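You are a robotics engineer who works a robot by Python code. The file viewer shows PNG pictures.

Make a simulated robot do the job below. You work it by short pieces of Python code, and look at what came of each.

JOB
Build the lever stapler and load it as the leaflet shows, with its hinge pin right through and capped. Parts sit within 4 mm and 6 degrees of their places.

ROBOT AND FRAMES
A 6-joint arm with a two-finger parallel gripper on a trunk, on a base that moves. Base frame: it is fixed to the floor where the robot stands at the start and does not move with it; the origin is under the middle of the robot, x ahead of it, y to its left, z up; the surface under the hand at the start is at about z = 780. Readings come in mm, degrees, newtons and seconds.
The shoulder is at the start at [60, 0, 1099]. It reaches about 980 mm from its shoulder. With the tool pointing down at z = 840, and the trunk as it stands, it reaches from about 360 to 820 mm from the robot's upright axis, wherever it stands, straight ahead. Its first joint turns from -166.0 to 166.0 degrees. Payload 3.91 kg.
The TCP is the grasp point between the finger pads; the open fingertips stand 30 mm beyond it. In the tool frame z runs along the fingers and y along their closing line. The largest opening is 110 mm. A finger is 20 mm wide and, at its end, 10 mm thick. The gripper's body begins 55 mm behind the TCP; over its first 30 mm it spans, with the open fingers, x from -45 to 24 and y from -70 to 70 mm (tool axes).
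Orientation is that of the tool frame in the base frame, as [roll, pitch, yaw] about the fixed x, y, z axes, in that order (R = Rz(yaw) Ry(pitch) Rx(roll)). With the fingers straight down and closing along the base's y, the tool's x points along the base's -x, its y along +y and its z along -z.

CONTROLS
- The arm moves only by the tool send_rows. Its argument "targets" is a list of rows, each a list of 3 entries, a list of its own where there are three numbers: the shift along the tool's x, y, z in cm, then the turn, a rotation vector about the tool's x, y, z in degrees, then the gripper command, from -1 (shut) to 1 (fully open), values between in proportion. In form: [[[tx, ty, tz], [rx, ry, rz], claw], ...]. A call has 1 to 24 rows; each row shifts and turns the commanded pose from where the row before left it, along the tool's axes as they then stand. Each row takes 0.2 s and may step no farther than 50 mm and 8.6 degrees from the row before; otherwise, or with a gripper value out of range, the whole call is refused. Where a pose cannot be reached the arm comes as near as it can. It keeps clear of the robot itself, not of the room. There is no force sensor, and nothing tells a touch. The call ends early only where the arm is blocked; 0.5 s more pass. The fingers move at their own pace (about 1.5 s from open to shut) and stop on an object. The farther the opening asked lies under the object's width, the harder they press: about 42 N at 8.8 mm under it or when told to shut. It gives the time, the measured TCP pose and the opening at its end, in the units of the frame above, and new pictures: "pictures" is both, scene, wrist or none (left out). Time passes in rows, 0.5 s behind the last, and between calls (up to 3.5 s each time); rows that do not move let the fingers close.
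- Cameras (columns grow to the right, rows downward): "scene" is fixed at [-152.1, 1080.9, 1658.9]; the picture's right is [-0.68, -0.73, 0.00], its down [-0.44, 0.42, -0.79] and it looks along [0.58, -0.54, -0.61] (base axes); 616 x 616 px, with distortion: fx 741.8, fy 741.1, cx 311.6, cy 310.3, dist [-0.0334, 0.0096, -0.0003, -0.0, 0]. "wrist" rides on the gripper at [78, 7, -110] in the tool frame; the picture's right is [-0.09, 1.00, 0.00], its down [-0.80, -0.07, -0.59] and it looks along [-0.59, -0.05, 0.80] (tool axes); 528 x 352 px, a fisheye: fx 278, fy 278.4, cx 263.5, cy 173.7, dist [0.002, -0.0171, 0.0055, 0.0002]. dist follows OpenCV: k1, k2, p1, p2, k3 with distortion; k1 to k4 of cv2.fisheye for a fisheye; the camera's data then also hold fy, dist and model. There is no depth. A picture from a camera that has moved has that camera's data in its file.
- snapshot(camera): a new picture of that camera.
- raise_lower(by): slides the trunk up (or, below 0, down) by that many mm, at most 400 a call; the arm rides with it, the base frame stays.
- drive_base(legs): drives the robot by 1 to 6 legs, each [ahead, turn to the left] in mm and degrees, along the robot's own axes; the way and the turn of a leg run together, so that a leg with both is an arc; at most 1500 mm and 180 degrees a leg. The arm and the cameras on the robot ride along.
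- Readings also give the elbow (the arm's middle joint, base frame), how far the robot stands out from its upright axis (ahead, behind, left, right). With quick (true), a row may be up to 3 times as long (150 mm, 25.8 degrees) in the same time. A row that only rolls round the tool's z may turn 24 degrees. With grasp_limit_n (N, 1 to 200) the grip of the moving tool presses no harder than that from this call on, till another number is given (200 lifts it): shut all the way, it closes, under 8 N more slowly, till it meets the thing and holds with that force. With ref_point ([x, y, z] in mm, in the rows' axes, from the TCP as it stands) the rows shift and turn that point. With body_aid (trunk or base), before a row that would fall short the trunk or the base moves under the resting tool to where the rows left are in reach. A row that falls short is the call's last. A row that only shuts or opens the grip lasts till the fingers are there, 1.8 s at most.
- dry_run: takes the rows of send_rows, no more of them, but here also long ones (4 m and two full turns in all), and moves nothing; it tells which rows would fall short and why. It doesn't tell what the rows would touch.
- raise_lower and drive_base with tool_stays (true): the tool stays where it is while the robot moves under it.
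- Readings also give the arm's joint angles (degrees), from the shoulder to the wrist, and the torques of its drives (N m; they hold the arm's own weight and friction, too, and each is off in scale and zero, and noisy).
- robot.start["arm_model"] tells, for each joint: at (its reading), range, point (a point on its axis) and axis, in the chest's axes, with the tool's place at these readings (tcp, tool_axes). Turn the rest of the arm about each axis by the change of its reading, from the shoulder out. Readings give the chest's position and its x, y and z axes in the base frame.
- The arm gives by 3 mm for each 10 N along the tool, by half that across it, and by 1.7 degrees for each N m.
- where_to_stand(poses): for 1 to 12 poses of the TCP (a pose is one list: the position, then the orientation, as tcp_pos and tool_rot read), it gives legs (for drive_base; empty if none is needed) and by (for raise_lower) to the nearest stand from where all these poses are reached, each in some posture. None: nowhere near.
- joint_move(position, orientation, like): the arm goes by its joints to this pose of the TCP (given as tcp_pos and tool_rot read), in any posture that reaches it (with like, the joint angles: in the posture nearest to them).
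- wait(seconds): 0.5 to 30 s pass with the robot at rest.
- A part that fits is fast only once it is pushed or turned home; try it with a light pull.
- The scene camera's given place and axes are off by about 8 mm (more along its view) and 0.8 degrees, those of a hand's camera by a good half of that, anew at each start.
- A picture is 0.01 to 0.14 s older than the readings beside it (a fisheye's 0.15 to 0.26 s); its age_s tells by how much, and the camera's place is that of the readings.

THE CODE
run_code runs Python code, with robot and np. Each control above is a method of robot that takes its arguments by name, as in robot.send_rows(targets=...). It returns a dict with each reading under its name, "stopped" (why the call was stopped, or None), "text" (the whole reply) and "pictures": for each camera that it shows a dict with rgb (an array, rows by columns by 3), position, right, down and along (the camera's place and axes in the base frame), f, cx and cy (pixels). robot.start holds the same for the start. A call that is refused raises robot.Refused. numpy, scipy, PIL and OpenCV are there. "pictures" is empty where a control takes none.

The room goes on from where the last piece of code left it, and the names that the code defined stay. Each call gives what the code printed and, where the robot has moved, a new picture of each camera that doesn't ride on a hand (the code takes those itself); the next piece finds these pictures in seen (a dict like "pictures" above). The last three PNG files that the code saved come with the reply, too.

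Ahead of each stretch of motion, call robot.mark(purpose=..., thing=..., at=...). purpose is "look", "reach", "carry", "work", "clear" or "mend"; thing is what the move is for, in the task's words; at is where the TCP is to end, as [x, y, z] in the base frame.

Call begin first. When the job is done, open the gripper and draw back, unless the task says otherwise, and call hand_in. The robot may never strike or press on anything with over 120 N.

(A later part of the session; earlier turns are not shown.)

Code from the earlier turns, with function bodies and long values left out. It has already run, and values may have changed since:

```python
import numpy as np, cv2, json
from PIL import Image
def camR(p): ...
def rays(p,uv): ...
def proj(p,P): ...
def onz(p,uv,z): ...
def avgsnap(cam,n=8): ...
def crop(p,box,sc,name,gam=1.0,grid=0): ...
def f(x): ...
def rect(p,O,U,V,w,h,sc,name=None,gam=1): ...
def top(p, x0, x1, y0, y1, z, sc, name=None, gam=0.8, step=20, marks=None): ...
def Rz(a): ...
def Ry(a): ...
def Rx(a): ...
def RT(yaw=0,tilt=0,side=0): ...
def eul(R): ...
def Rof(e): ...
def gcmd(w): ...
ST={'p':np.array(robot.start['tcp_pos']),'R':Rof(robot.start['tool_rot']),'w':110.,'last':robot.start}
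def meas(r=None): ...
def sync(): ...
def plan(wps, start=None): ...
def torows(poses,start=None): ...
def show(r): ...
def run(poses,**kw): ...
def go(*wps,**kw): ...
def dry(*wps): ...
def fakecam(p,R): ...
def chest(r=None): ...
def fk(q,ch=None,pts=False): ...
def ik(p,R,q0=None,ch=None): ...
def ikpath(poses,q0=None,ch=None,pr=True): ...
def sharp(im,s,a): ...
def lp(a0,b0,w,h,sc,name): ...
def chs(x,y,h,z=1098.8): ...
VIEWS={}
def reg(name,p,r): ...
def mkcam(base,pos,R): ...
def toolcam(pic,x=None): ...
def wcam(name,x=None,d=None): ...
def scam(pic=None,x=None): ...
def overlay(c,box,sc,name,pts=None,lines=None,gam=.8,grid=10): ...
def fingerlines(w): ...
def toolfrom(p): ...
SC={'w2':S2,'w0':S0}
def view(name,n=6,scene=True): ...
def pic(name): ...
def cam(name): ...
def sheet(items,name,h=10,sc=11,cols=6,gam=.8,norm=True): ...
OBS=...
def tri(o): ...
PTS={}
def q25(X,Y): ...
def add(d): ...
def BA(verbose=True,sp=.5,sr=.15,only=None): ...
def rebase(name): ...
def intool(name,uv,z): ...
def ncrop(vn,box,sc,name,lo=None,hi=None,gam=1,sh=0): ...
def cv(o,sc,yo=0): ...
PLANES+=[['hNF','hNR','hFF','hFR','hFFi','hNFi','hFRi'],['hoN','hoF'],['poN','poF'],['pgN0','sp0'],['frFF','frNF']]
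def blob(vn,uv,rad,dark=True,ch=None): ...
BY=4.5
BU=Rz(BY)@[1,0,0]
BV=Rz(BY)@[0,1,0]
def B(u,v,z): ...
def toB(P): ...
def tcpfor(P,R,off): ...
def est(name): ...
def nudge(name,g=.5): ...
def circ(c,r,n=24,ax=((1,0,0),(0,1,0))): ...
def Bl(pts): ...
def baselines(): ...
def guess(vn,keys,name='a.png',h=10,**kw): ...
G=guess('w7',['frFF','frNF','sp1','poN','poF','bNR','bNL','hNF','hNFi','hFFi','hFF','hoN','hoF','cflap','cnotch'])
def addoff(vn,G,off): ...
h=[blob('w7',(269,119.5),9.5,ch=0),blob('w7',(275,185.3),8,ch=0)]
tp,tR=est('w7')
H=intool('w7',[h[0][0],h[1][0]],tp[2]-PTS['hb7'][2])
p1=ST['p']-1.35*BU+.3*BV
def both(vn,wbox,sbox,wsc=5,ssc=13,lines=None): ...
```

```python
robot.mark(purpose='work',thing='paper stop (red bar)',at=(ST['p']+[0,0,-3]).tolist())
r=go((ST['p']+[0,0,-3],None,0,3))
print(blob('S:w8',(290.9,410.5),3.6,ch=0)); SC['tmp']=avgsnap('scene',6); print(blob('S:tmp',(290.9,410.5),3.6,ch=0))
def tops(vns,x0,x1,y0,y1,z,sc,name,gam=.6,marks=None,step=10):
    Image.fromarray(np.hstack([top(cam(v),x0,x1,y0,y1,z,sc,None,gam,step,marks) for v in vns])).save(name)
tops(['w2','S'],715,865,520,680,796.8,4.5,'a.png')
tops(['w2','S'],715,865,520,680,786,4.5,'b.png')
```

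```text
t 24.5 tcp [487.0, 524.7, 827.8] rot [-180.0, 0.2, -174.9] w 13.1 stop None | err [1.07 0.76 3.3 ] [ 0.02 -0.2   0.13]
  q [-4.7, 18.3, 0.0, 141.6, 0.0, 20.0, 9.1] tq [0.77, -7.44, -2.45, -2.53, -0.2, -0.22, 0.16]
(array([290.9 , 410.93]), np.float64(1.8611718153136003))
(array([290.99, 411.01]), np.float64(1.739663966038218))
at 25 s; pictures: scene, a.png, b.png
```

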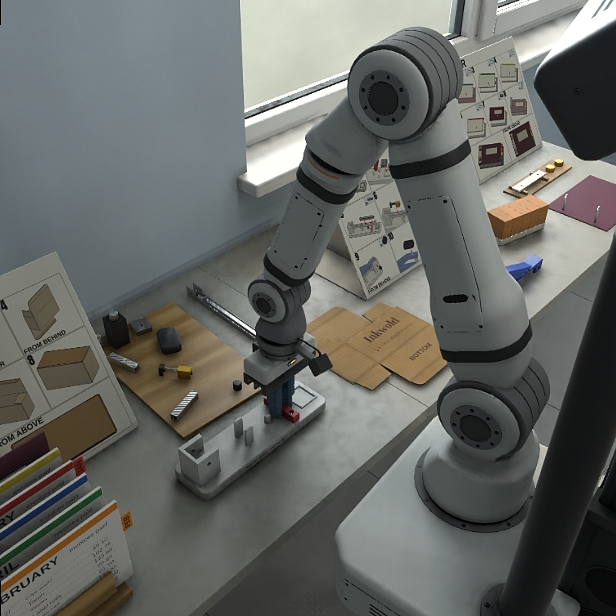

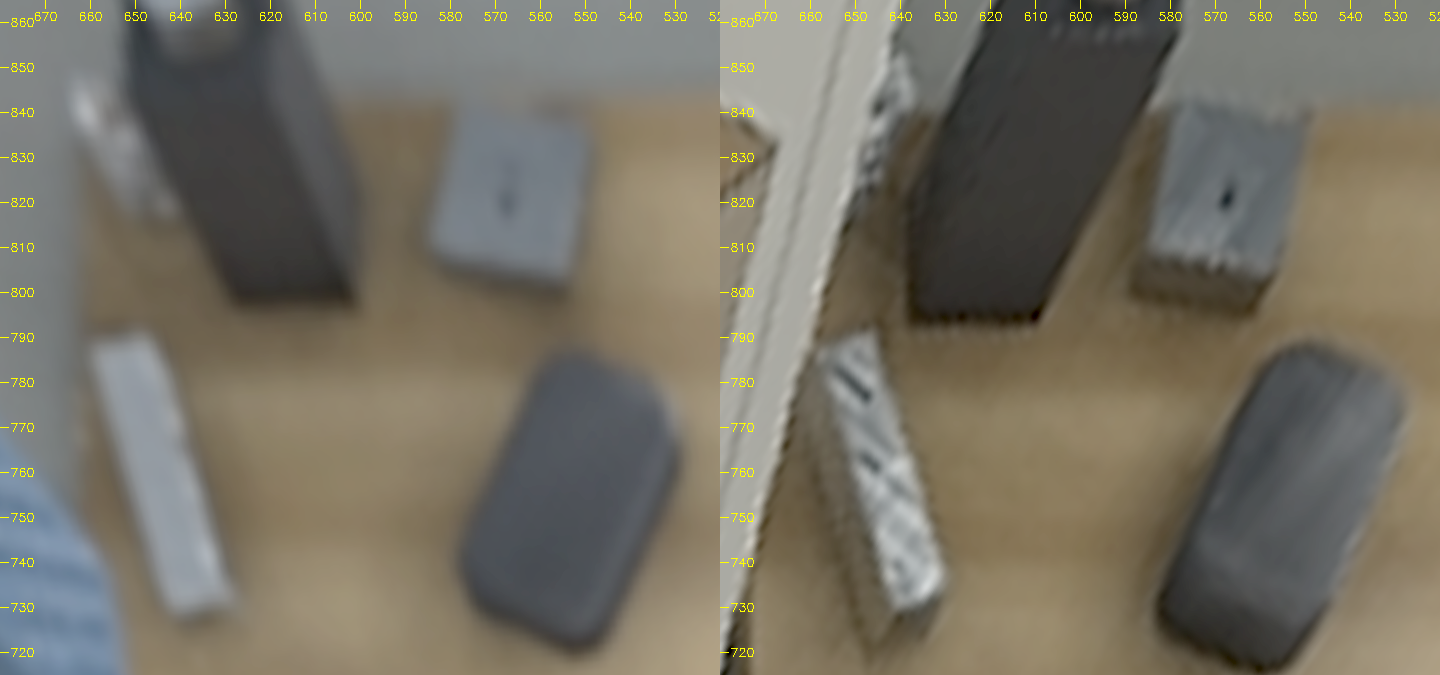

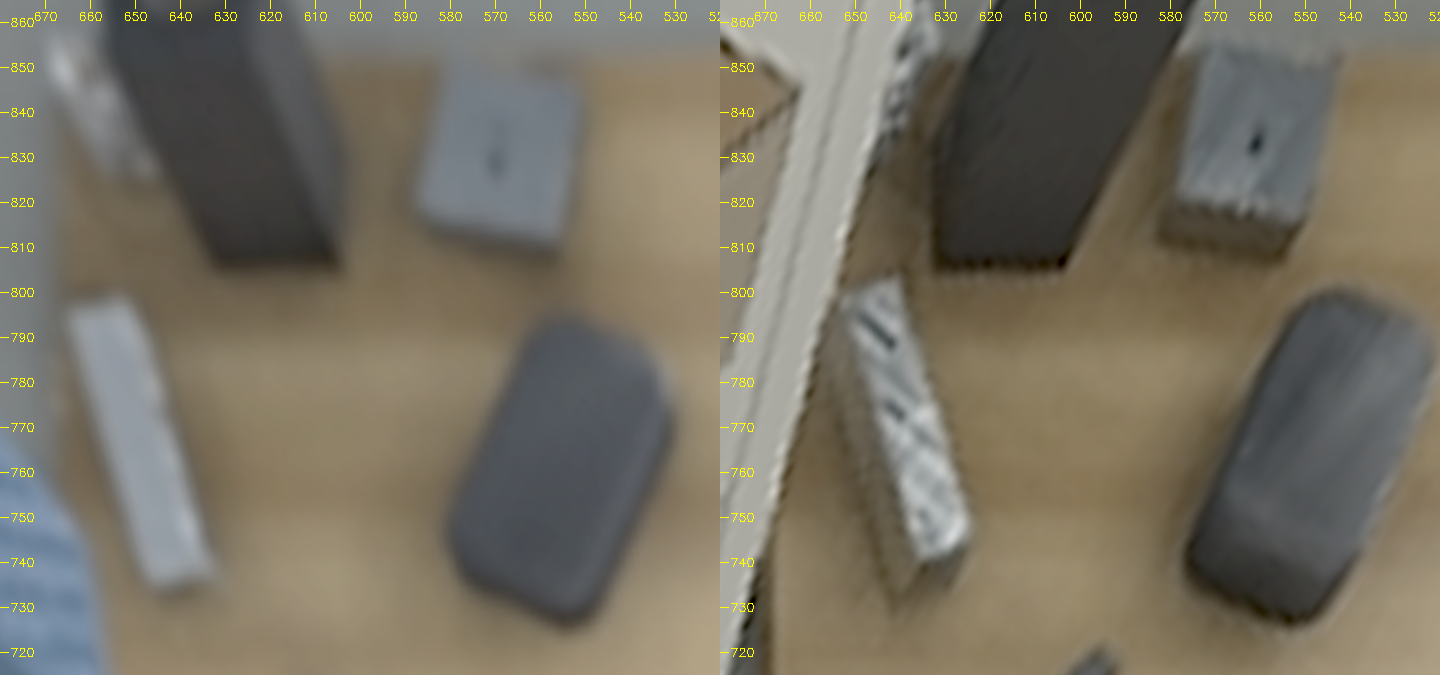

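```python
robot.mark(purpose='clear',thing='paper stop (red bar)',at=[487,524,875])
p0=ST['p'].copy()
ps=plan([(p0+[0,0,3.5],None,0,5),(None,None,24),(p0+[0,0,50],None,24,25)])
r=run(ps)
robot.mark(purpose='reach',thing='anvil',at=[822.5,566.5,819])
r=go(((560,533,900),RT(22),46,45),((822.5,566.5,880),RT(80),46,40))
p=view('w9'); crop(p,(0,0,528,352),2.5,'w.png',.7,20)
tops(['w9'],745,885,500,680,796.5,6,'b.png')
```

```text
t 26.0 tcp [487.6, 523.7, 873.5] rot [-180.0, 0.2, -174.9] w 23.8 stop None | err [ 1.67 -0.24 -1.  ] [ 0.02 -0.2   0.13]
  q [-4.7, 10.9, 0.0, 140.5, 0.0, 28.4, 9.2] tq [0.97, -10.82, -2.48, -5.64, -0.13, 0.26, 0.1]
t 28.5 tcp [825.1, 567.8, 879.0] rot [180.0, -0.1, -99.7] w 46.0 stop None | err [ 2.6  1.3 -1. ] [-0.1   0.02  0.3 ]
  q [-1.2, 48.4, 0.0, 71.7, -0.1, 60.1, -69.6] tq [0.28, -25.94, -2.41, -8.32, -0.24, 0.26, 0.12]
w9 tcp [825.11 566.49 878.88] rot [179.82  -0.18 -99.71] err [ 2.61 -0.01 -1.12] [-0.14  0.21  0.29]
at 28 s; pictures: scene, w.png, b.png
```

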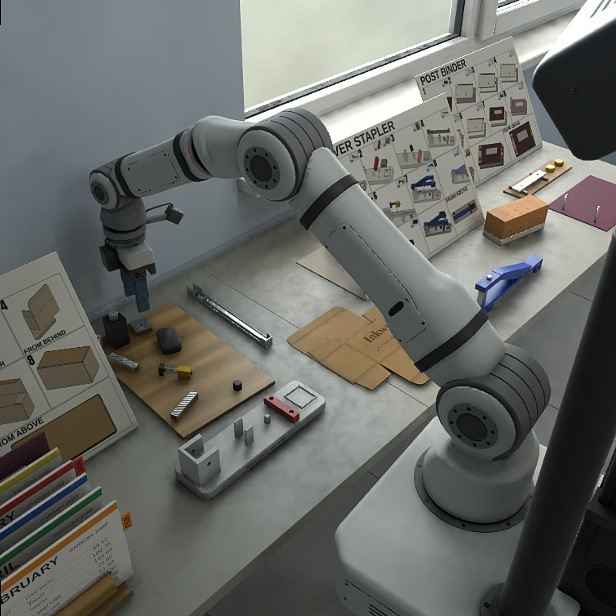

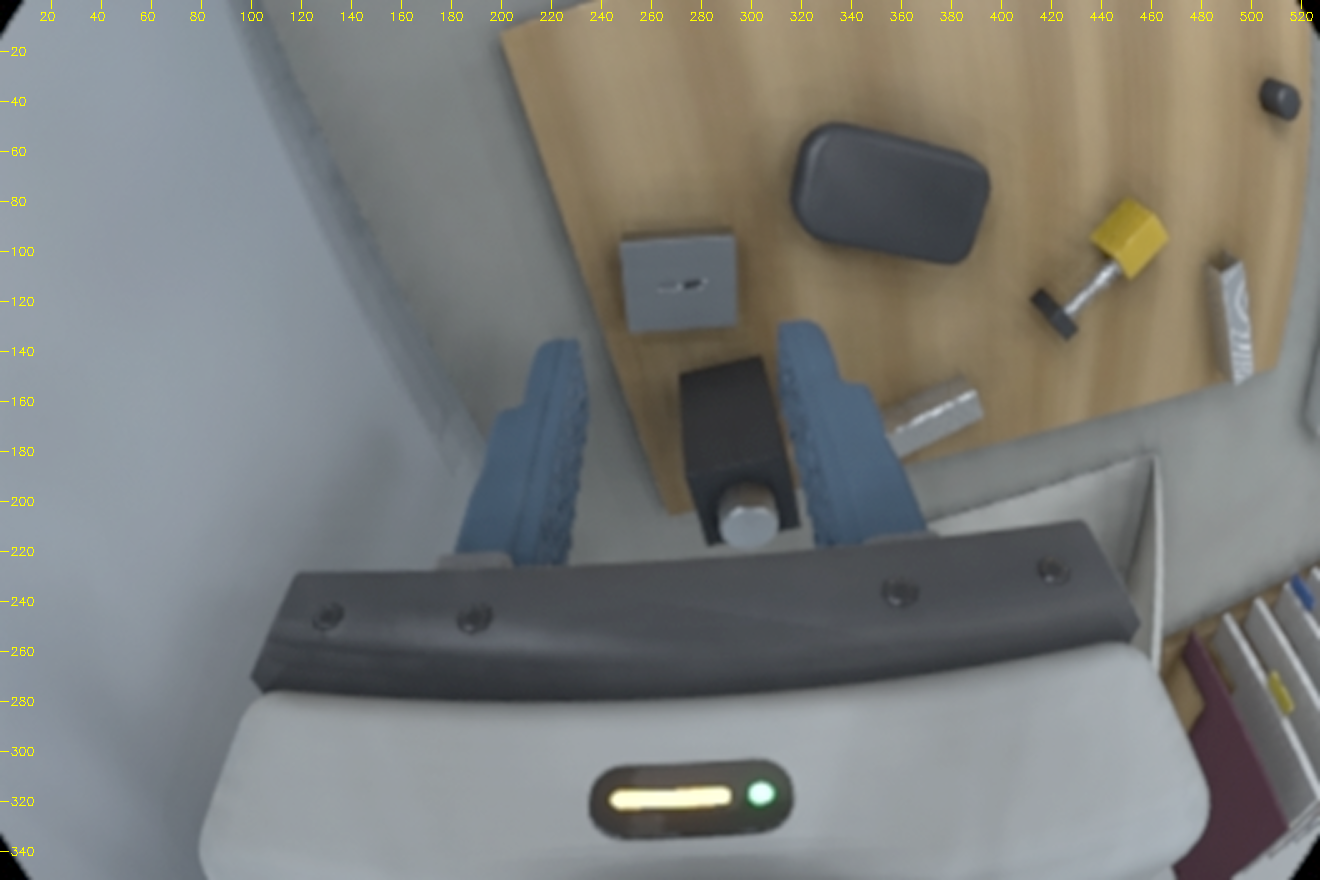

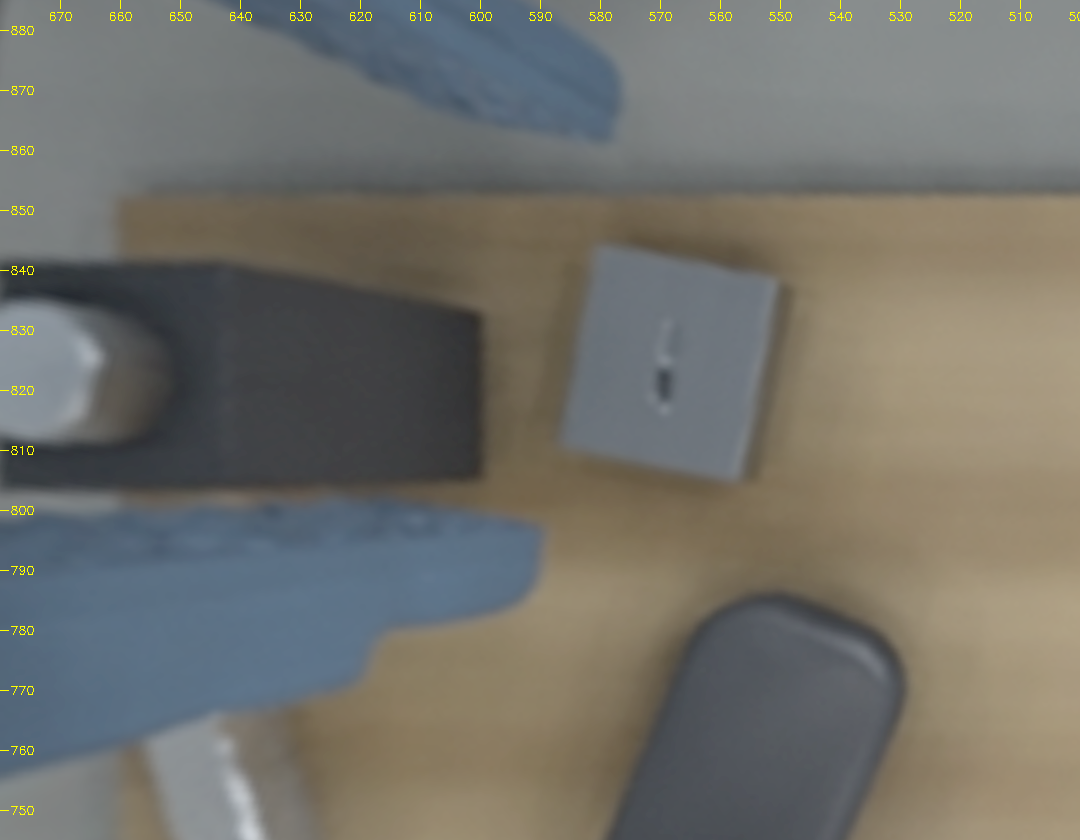

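```python
c=wcam('w9'); print('wall',onz(c,[(97,5),(112,35),(140,100),(175,178)],780),onz(c,[(107,5),(122,35),(152,100),(190,172)],780))
print('wall S',onz(scam(),[(101,322),(150,296),(200,270)],780))
N={'an1':{'w9':q25(620,239),'w2':(296.6,180.0)},'an2':{'w9':q25(734,235)},'an3':{'w9':q25(738,326)},'an4':{'w9':q25(628,333)},
'bFR':{'w9':q25(502,34)},'bFL':{'w9':q25(670,515)},'bNL':{'w9':q25(1277,369)},'py':{'w9':q25(1091,238)},'pinh':{'w9':q25(749,524)},'cap':{'w9':q25(1287,103)},'bxBR':{'w9':q25(1157,455)}}
P4=onz(c,[N[k]['w9'] for k in('an1','an2','an3','an4')],796.3); print(P4)
it=[]
for k,P in zip(('an1','an2','an3','an4'),P4):
    it+=[('w9',k,N[k]['w9']),('w2',k,proj(cam('w2'),P)[0]),('S',k,proj(cam('S'),P)[0])]
it+=[('w9',k,N[k]['w9']) for k in('bFR','bFL','bNL','py','pinh','cap','bxBR')]
sheet(it,'a.png')
```

```text
wall [[934.25 436.34 780.  ]
 [931.09 467.03 780.  ]
 [931.16 529.93 780.  ]
 [935.42 616.03 780.  ]] [[925.41 441.1  780.  ]
 [922.35 471.13 780.  ]
 [920.31 533.81 780.  ]
 [917.12 613.36 780.  ]]
wall S [[897.11 607.91 780.  ]
 [904.42 494.43 780.  ]
 [911.17 368.23 780.  ]]
[[837.99 549.41 796.3 ]
 [804.73 556.9  796.3 ]
 [810.08 587.42 796.3 ]
 [844.73 580.8  796.3 ]]
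at 28 s; pictures: a.png
```

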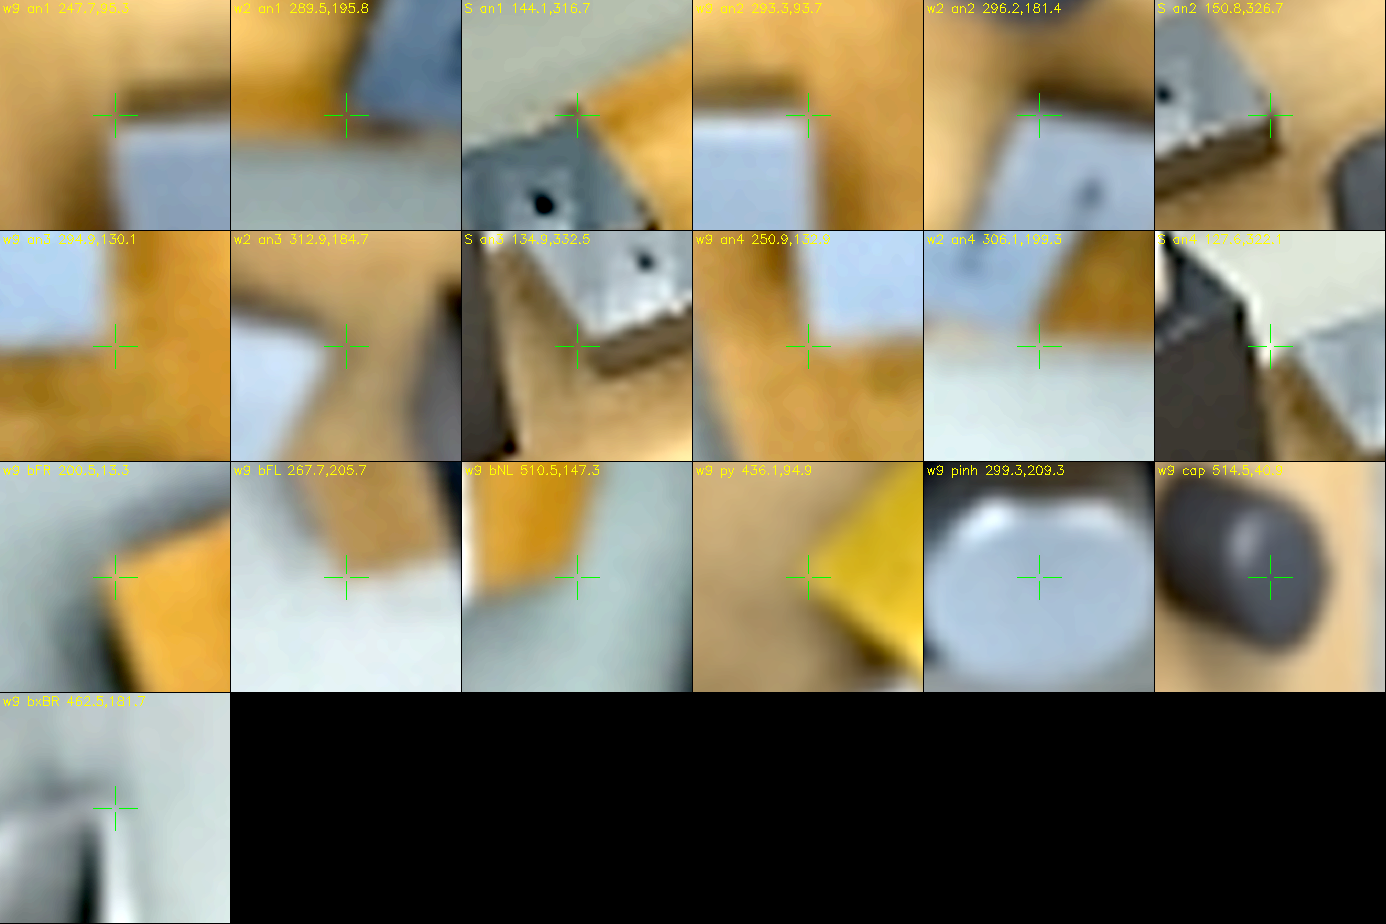

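```python
add({'an1':{'w9':(247.2,96.2),'S':(144.4,316.6),'w2':(289.8,196.2)},'an2':{'w9':(293.5,93.4),'S':(150.9,326.9),'w2':(294.6,180.3)},
'an3':{'w9':(294.7,130),'S':(136.1,332.5),'w2':(311.7,183.8)},'an4':{'w9':(251.2,132.7),'S':(129.1,321.8),'w2':(305.3,198.3)},
'bFR':{'w9':(199.2,12.4)},'bNL':{'w9':(510.2,147.0)},'py':{'w9':(435.3,94.7)},'pinh':{'w9':(299.3,209.8)},'cap':{'w9':(515.0,40.9)}})
PLANES.append(['an1','an2','an3','an4']); OBS.pop('anv',None)
BA(sp=.8,only=['an1','an2','an3','an4','pinh','bFR','cap','sp1','hoN'])
ncrop('S',(70,130,330,340),5,'a.png',sh=.5); ncrop('w9',(40,0,300,230),5,'b.png',sh=.5); ncrop('w2',(0,180,528,352),2.7,'w.png',sh=.5);
```

```text
cost 129.6 n 437 w [ 7.96 -4.02 -4.78  0.2  -0.3   0.3 ] sd [0.55 0.4  0.84 0.14 0.13 0.11] 
s [ 3.11 -5.12 -8.39 -0.28  0.73 -0.6 ] sd [2.63 3.45 3.33 0.14 0.15 0.13] {'a': 9.49, 'z': 30.05, 'b': 0.96}
g1 [-0.08 -1.16 -2.47 -0.18  0.05  0.07]
w2 [-1.2   0.02  0.55  0.07 -0.05 -0.04]
w3 [-0.05  0.4   0.04  0.2   0.07 -0.03]
w4 [ 0.66  0.65  0.1  -0.37  0.06  0.23]
w5 [ 0.84  0.45  0.38  0.1  -0.09 -0.34]
w6 [-0.32 -0.72  0.41  0.01 -0.02  0.06]
w7 [ 0.58  0.71 -0.15 -0.04  0.02  0.03]
w9 [-0.54 -0.47  0.11 -0.07  0.13  0.05]
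cap [582.9  535.23 798.24] [0.51 0.4  0.98]
bFR [854.1  478.51 785.87] [0.86 0.72 0.99]
pinh [817.85 618.29 853.38] [0.75 0.77 1.04]
sp1 [483.45 555.15 808.86] [0.68 0.49 1.27]
hoN [450.67 691.03 831.59] [0.69 0.77 1.02]
an1 [837.88 549.49 796.51] [0.8  0.68 1.07]
an2 [803.72 556.01 796.42] [0.73 0.64 1.07]
an3 [809.23 586.38 796.47] [0.74 0.68 1.07]
an4 [843.46 579.78 796.52] [0.82 0.72 1.07]
[('w2', 's1b', [0.5, -1.0]), ('w2', 's2d', [-0.8, 0.1]), ('w2', 'py', [-1.1, 0.3]), ('w2', 'an2', [0.8, 0.4]), ('w3', 'py', [0.5, 1.2]), ('S', 'bNL', [-0.2, 0.7]), ('S', 'hFRi', [1.0, -0.2]), ('S', 'an2', [0.9, -0.2]), ('w9', 'py', [0.2, 4.4]), ('w5', 's1b', [0.5, -0.8]), ('g1', 'lBL', [0.2, 0.8]), ('g1', 'py', [-0.8, -0.9]), ('w3', 'f-1-1', [0.3, -1.1]), ('w3', 'f1-1', [1.3, 0.7]), ('S:w4', 'f-11', [0.3, -0.8])]
at 28 s; pictures: a.png, b.png, w.png
```

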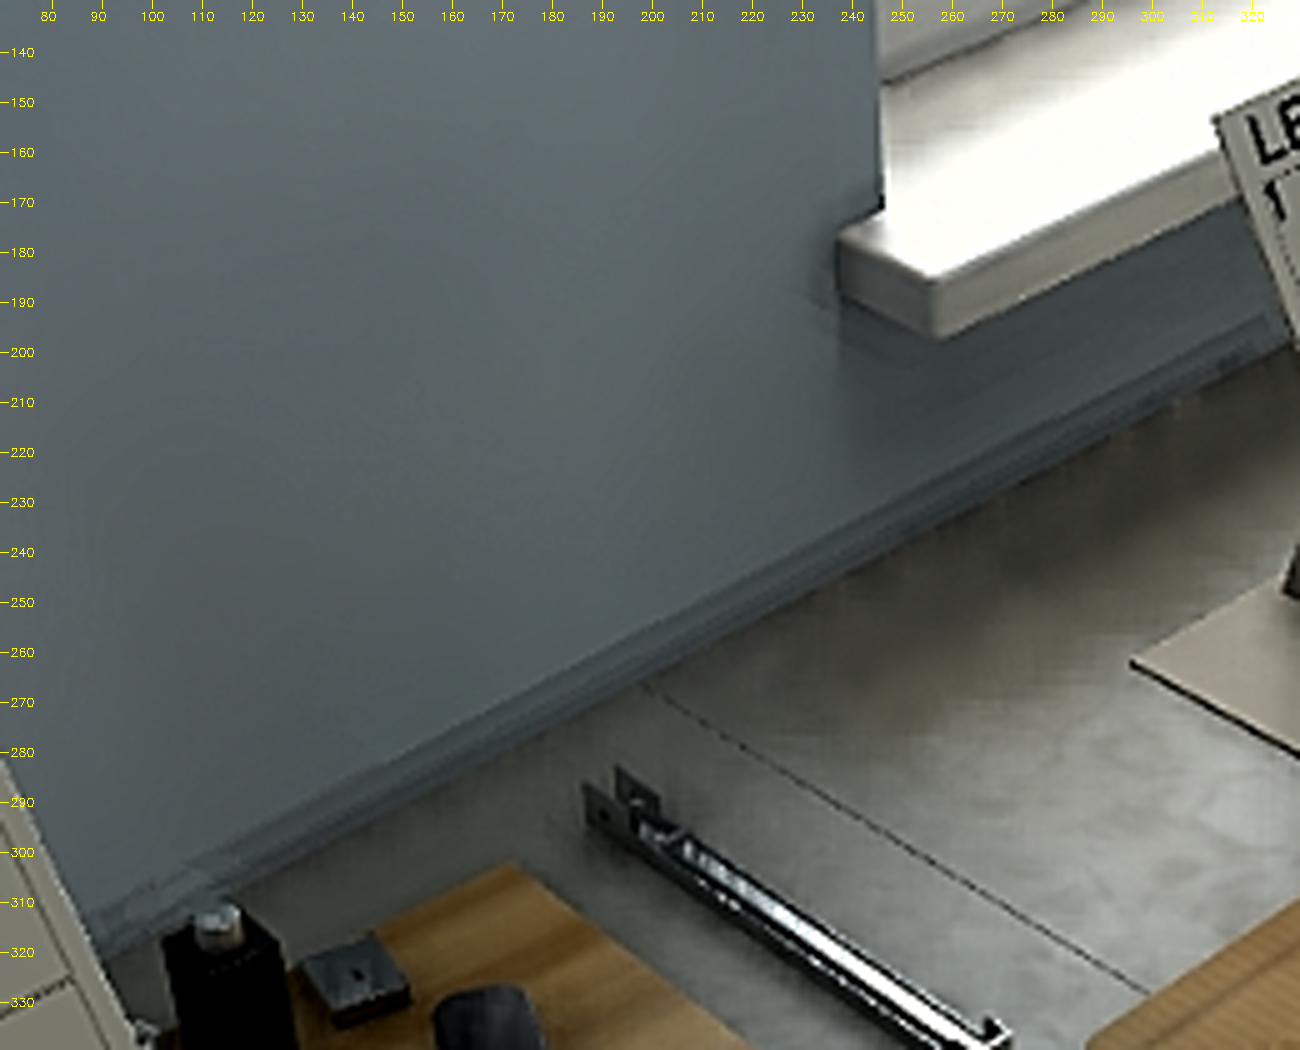

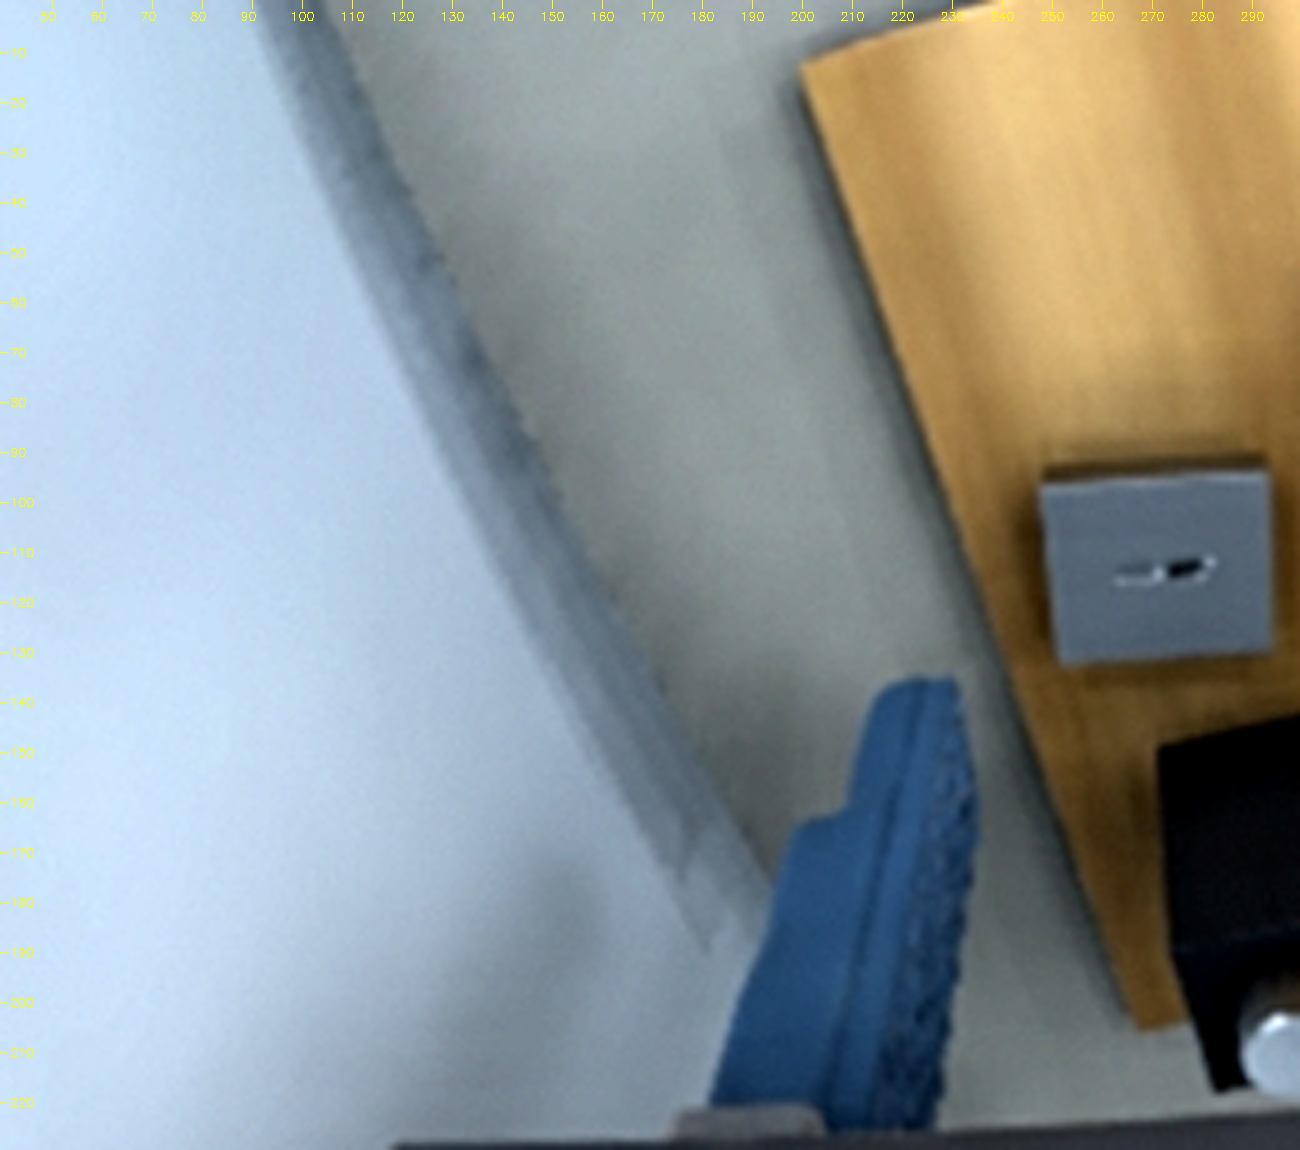

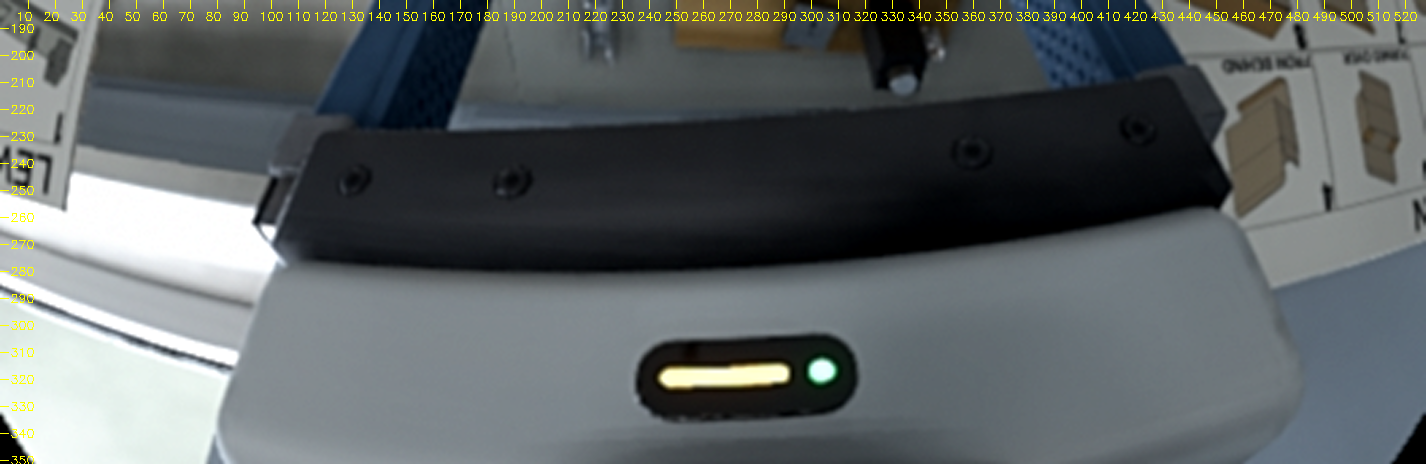

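```python
OBS['py'].pop('w9')
print(onz(scam(),[(95,319),(150,290),(200,265)],780))
nudge('w9',.8)
cA=np.mean([PTS[k] for k in('an1','an2','an3','an4')],0)
r=go(((cA[0],cA[1],840),RT(79.1),46,22),((cA[0],cA[1],820.3),None,46,10),(None,None,0),grasp_limit_n=30)
p=view('g2'); ncrop('g2',(200,100,340,220),9,'w.png',sh=.5);
```

```text
[[913.18 612.04 780.  ]
 [921.68 483.74 780.  ]
 [926.27 357.77 780.  ]]
t 30.8 tcp [823.7, 570.0, 820.6] rot [-179.7, 0.4, -100.7] w 33.4 stop None | err [0.13 2.08 0.3 ] [ 0.34 -0.37  0.2 ]
  q [-1.3, 52.4, 0.0, 73.8, 0.2, 53.3, -68.6] tq [0.63, -26.89, -2.4, -8.56, -0.15, 0.29, 0.12]
g2 tcp [824.4  568.39 819.21] rot [-179.66    0.24 -100.82] err [ 0.83  0.48 -1.09] [ 0.17 -0.38  0.08]
at 31 s; pictures: scene, w.png
```

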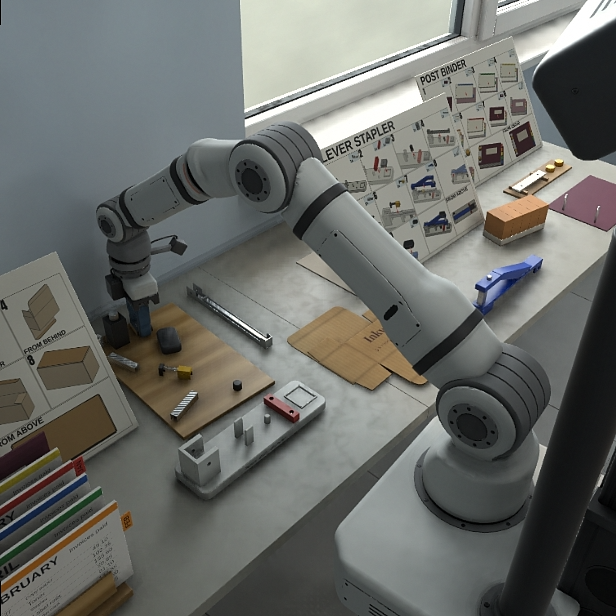

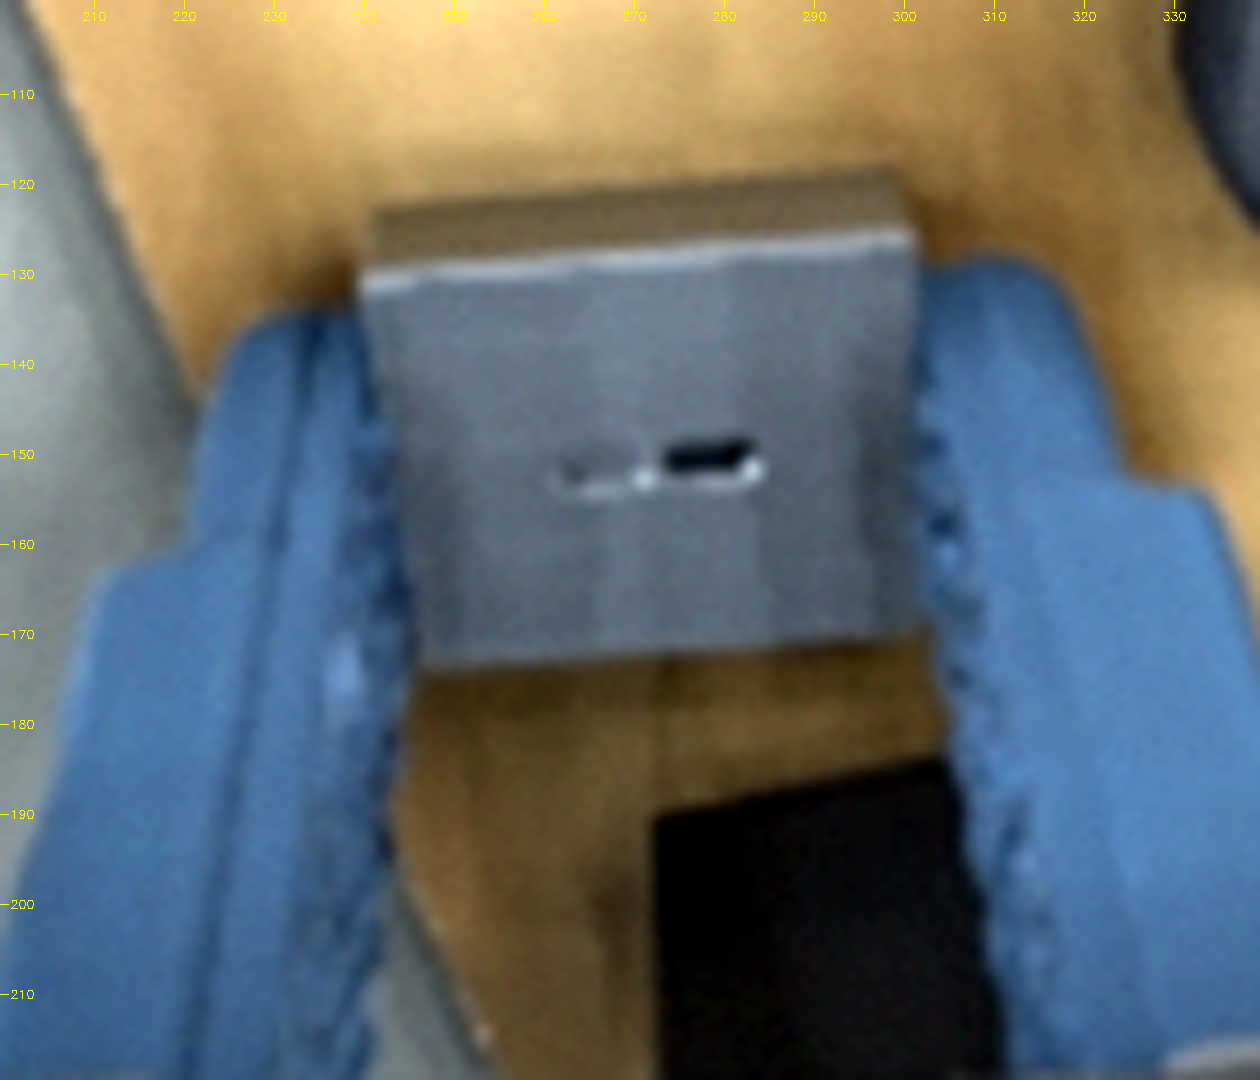

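```python
A=intool('g2',[(239.5,130.3),(301.4,125.3),(302.2,169.6),(245.8,173.8)],23.5); print(A,A.mean(0))
robot.mark(purpose='carry',thing='anvil',at=B(0,-75.6,830).tolist())
r=go((ST['p']+[0,-2,45],None,0,23),((700,530,885),RT(85),0,45),(B(0,-75.6,862),RT(BY+90),0,45))
p=view('w10'); crop(p,(0,0,528,352),2.5,'w.png',.9,20)
def topB(vns,u0,u1,v0,v1,z,sc,name,gam=1,lines=None,norm=True,step=10):
    T=[]
    for vn in vns:
        im=rect(cam(vn),B(u1,v1,z),-BV,-BU,v1-v0,u1-u0,sc).astype(float)
        if norm: lo,hi=np.percentile(im,1),np.percentile(im,99.7); im=(im-lo)/(hi-lo)*255
        im=(np.clip(im/255,0,1)**gam*255).astype(np.uint8).copy()
        for u in range(int(np.ceil(u0/step))*step,int(u1),step):
            Y=int((u1-u)*sc); cv2.line(im,(0,Y),(8,Y),(255,255,0),1); cv2.putText(im,str(u),(10,Y+4),0,.4,(255,255,0),1)
        for v in range(int(np.ceil(v0/step))*step,int(v1),step):
            X=int((v1-v)*sc); cv2.line(im,(X,0),(X,8),(255,255,0),1); cv2.putText(im,str(v),(X-10,20),0,.4,(255,255,0),1)
        for L in lines or []:
            L=np.array(L,float); cv2.polylines(im,[(np.c_[(v1-L[:,1])*sc-.5,(u1-L[:,0])*sc-.5]*16).round().astype(np.int32)],False,(0,255,0),1,cv2.LINE_AA,4)
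        cv2.putText(im,vn,(40,40),0,.6,(255,80,80),2); T.append(im)
    out=np.hstack(T) if T[0].shape[1]*len(T)<=1700 else np.vstack(T)
    Image.fromarray(out).save(name); return out
def box(u0,u1,v0,v1): return [(u0,v0),(u1,v0),(u1,v1),(u0,v1),(u0,v0)]
topB(['w6','w10','S'],-28,28,-103,-48,799,9,'a.png',lines=[box(-17,17,-90.6,-60.6)]);
```

```text
[[ 15.57 -17.2   23.5 ]
 [ 15.6   17.47  23.5 ]
 [-14.76  17.37  23.5 ]
 [-14.75 -17.56  23.5 ]] [ 0.42  0.02 23.5 ]
t 33.3 tcp [487.8, 483.4, 860.7] rot [-179.9, 0.2, -85.5] w 33.4 stop None | err [-1.83  3.57 -1.3 ] [ 0.21 -0.08 -0.  ]
  q [2.6, 12.3, 0.0, 141.9, 0.1, 25.7, -87.7] tq [0.38, -11.66, -2.36, -5.64, -0.21, 0.27, 0.13]
w10 tcp [488.04 481.89 861.35] rot [-179.95   -0.07  -85.54] err [-1.6   2.06 -0.65] [-0.06 -0.06 -0.04]
at 33 s; pictures: scene, w.png, a.png
```

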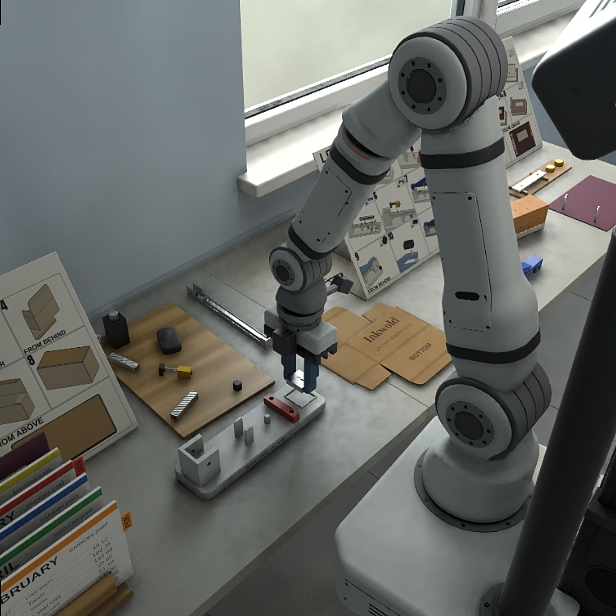

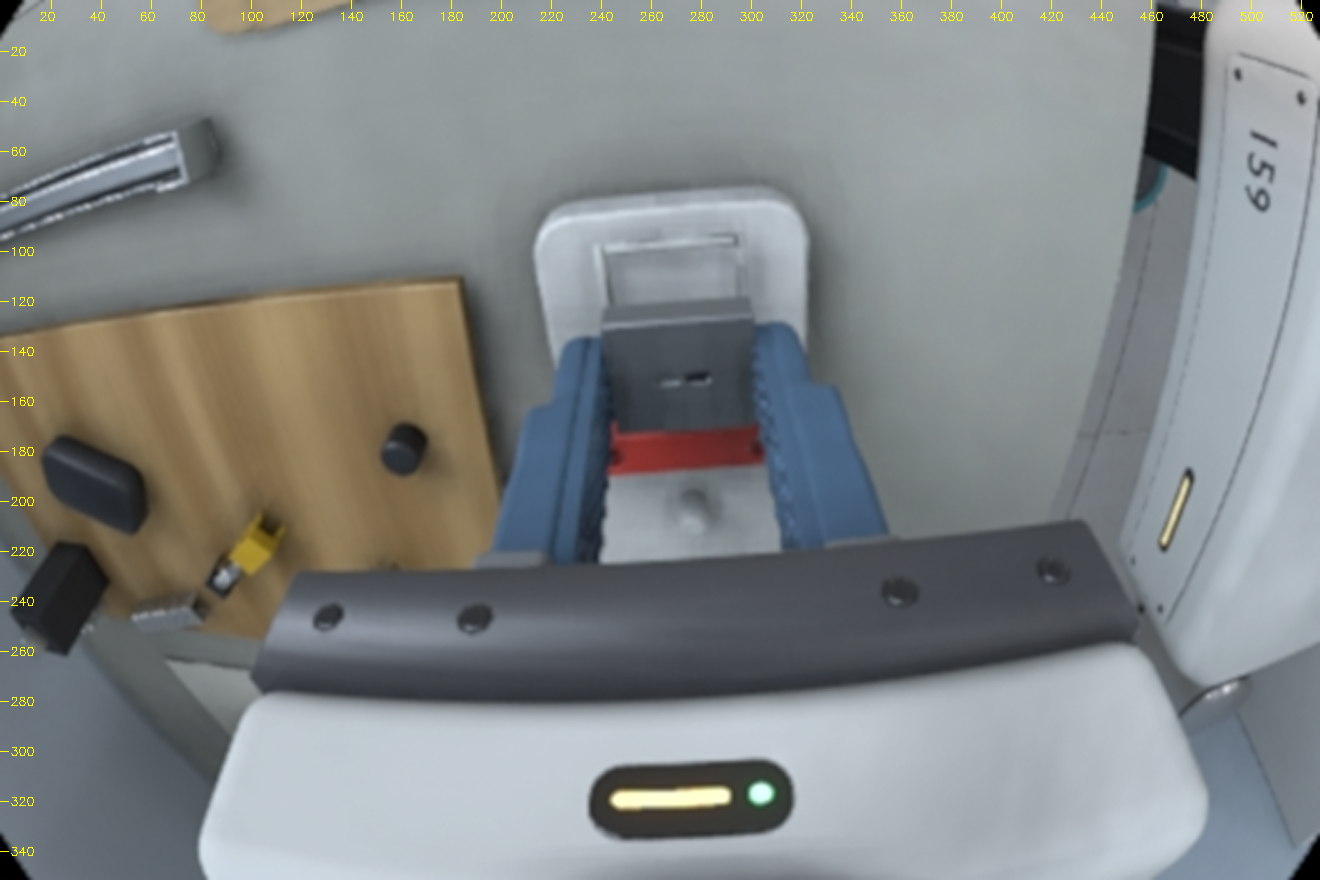

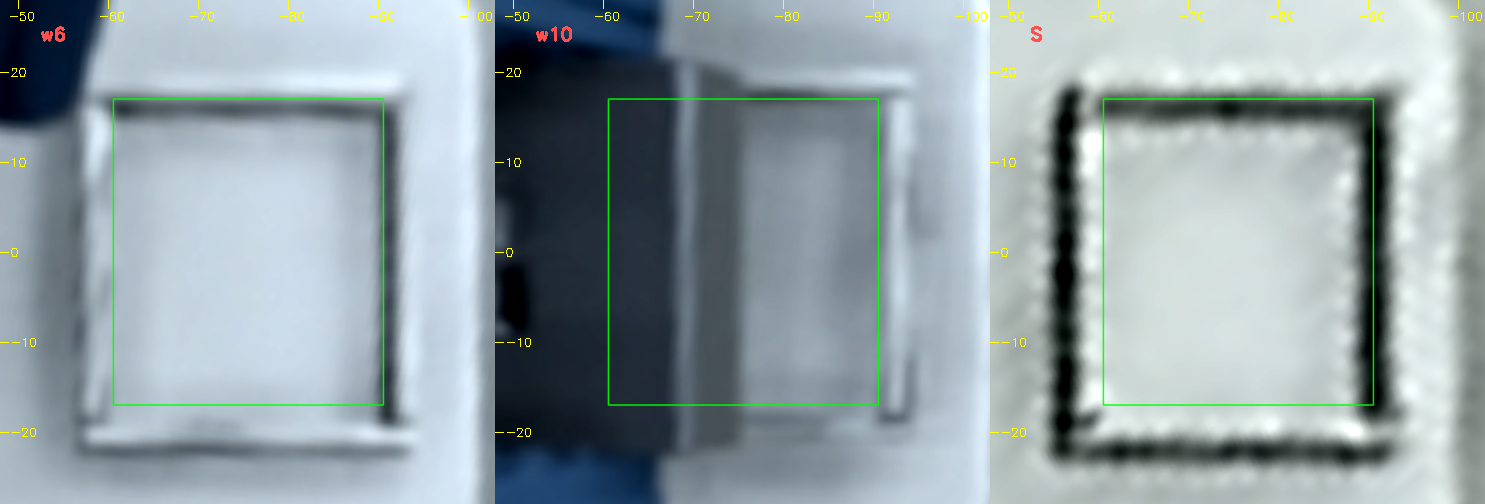

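```python
rebase('w10'); ST['R']=RT(BY+90)
r=go((B(-.4,-75.6,835.5),None,0,13))
p=view('w11'); ncrop('w11',(200,90,340,220),9,'w.png',sh=.5);
topB(['w11','S:w11'],-38,38,-108,-20,799,9,'a.png',lines=[box(-18.4,17.6,-92,-60)]);
print(toB(VIEWS['w11']['tp']))
```

```text
t 34.2 tcp [490.6, 479.1, 834.7] rot [-179.9, 0.2, -85.5] w 33.4 stop None | err [ 1.37 -0.7  -0.8 ] [ 0.21 -0.08 -0.  ]
  q [3.3, 16.8, 0.0, 142.2, 0.2, 20.8, -88.5] tq [0.44, -12.57, -2.43, -4.39, -0.23, 0.27, 0.16]
w11 tcp [492.24 479.02 835.67] rot [-179.9    -0.06  -85.62] err [ 3.01 -0.79  0.17] [-0.05 -0.11 -0.12]
[  2.54 -76.62 835.67]
at 34 s; pictures: scene, w.png, a.png
```

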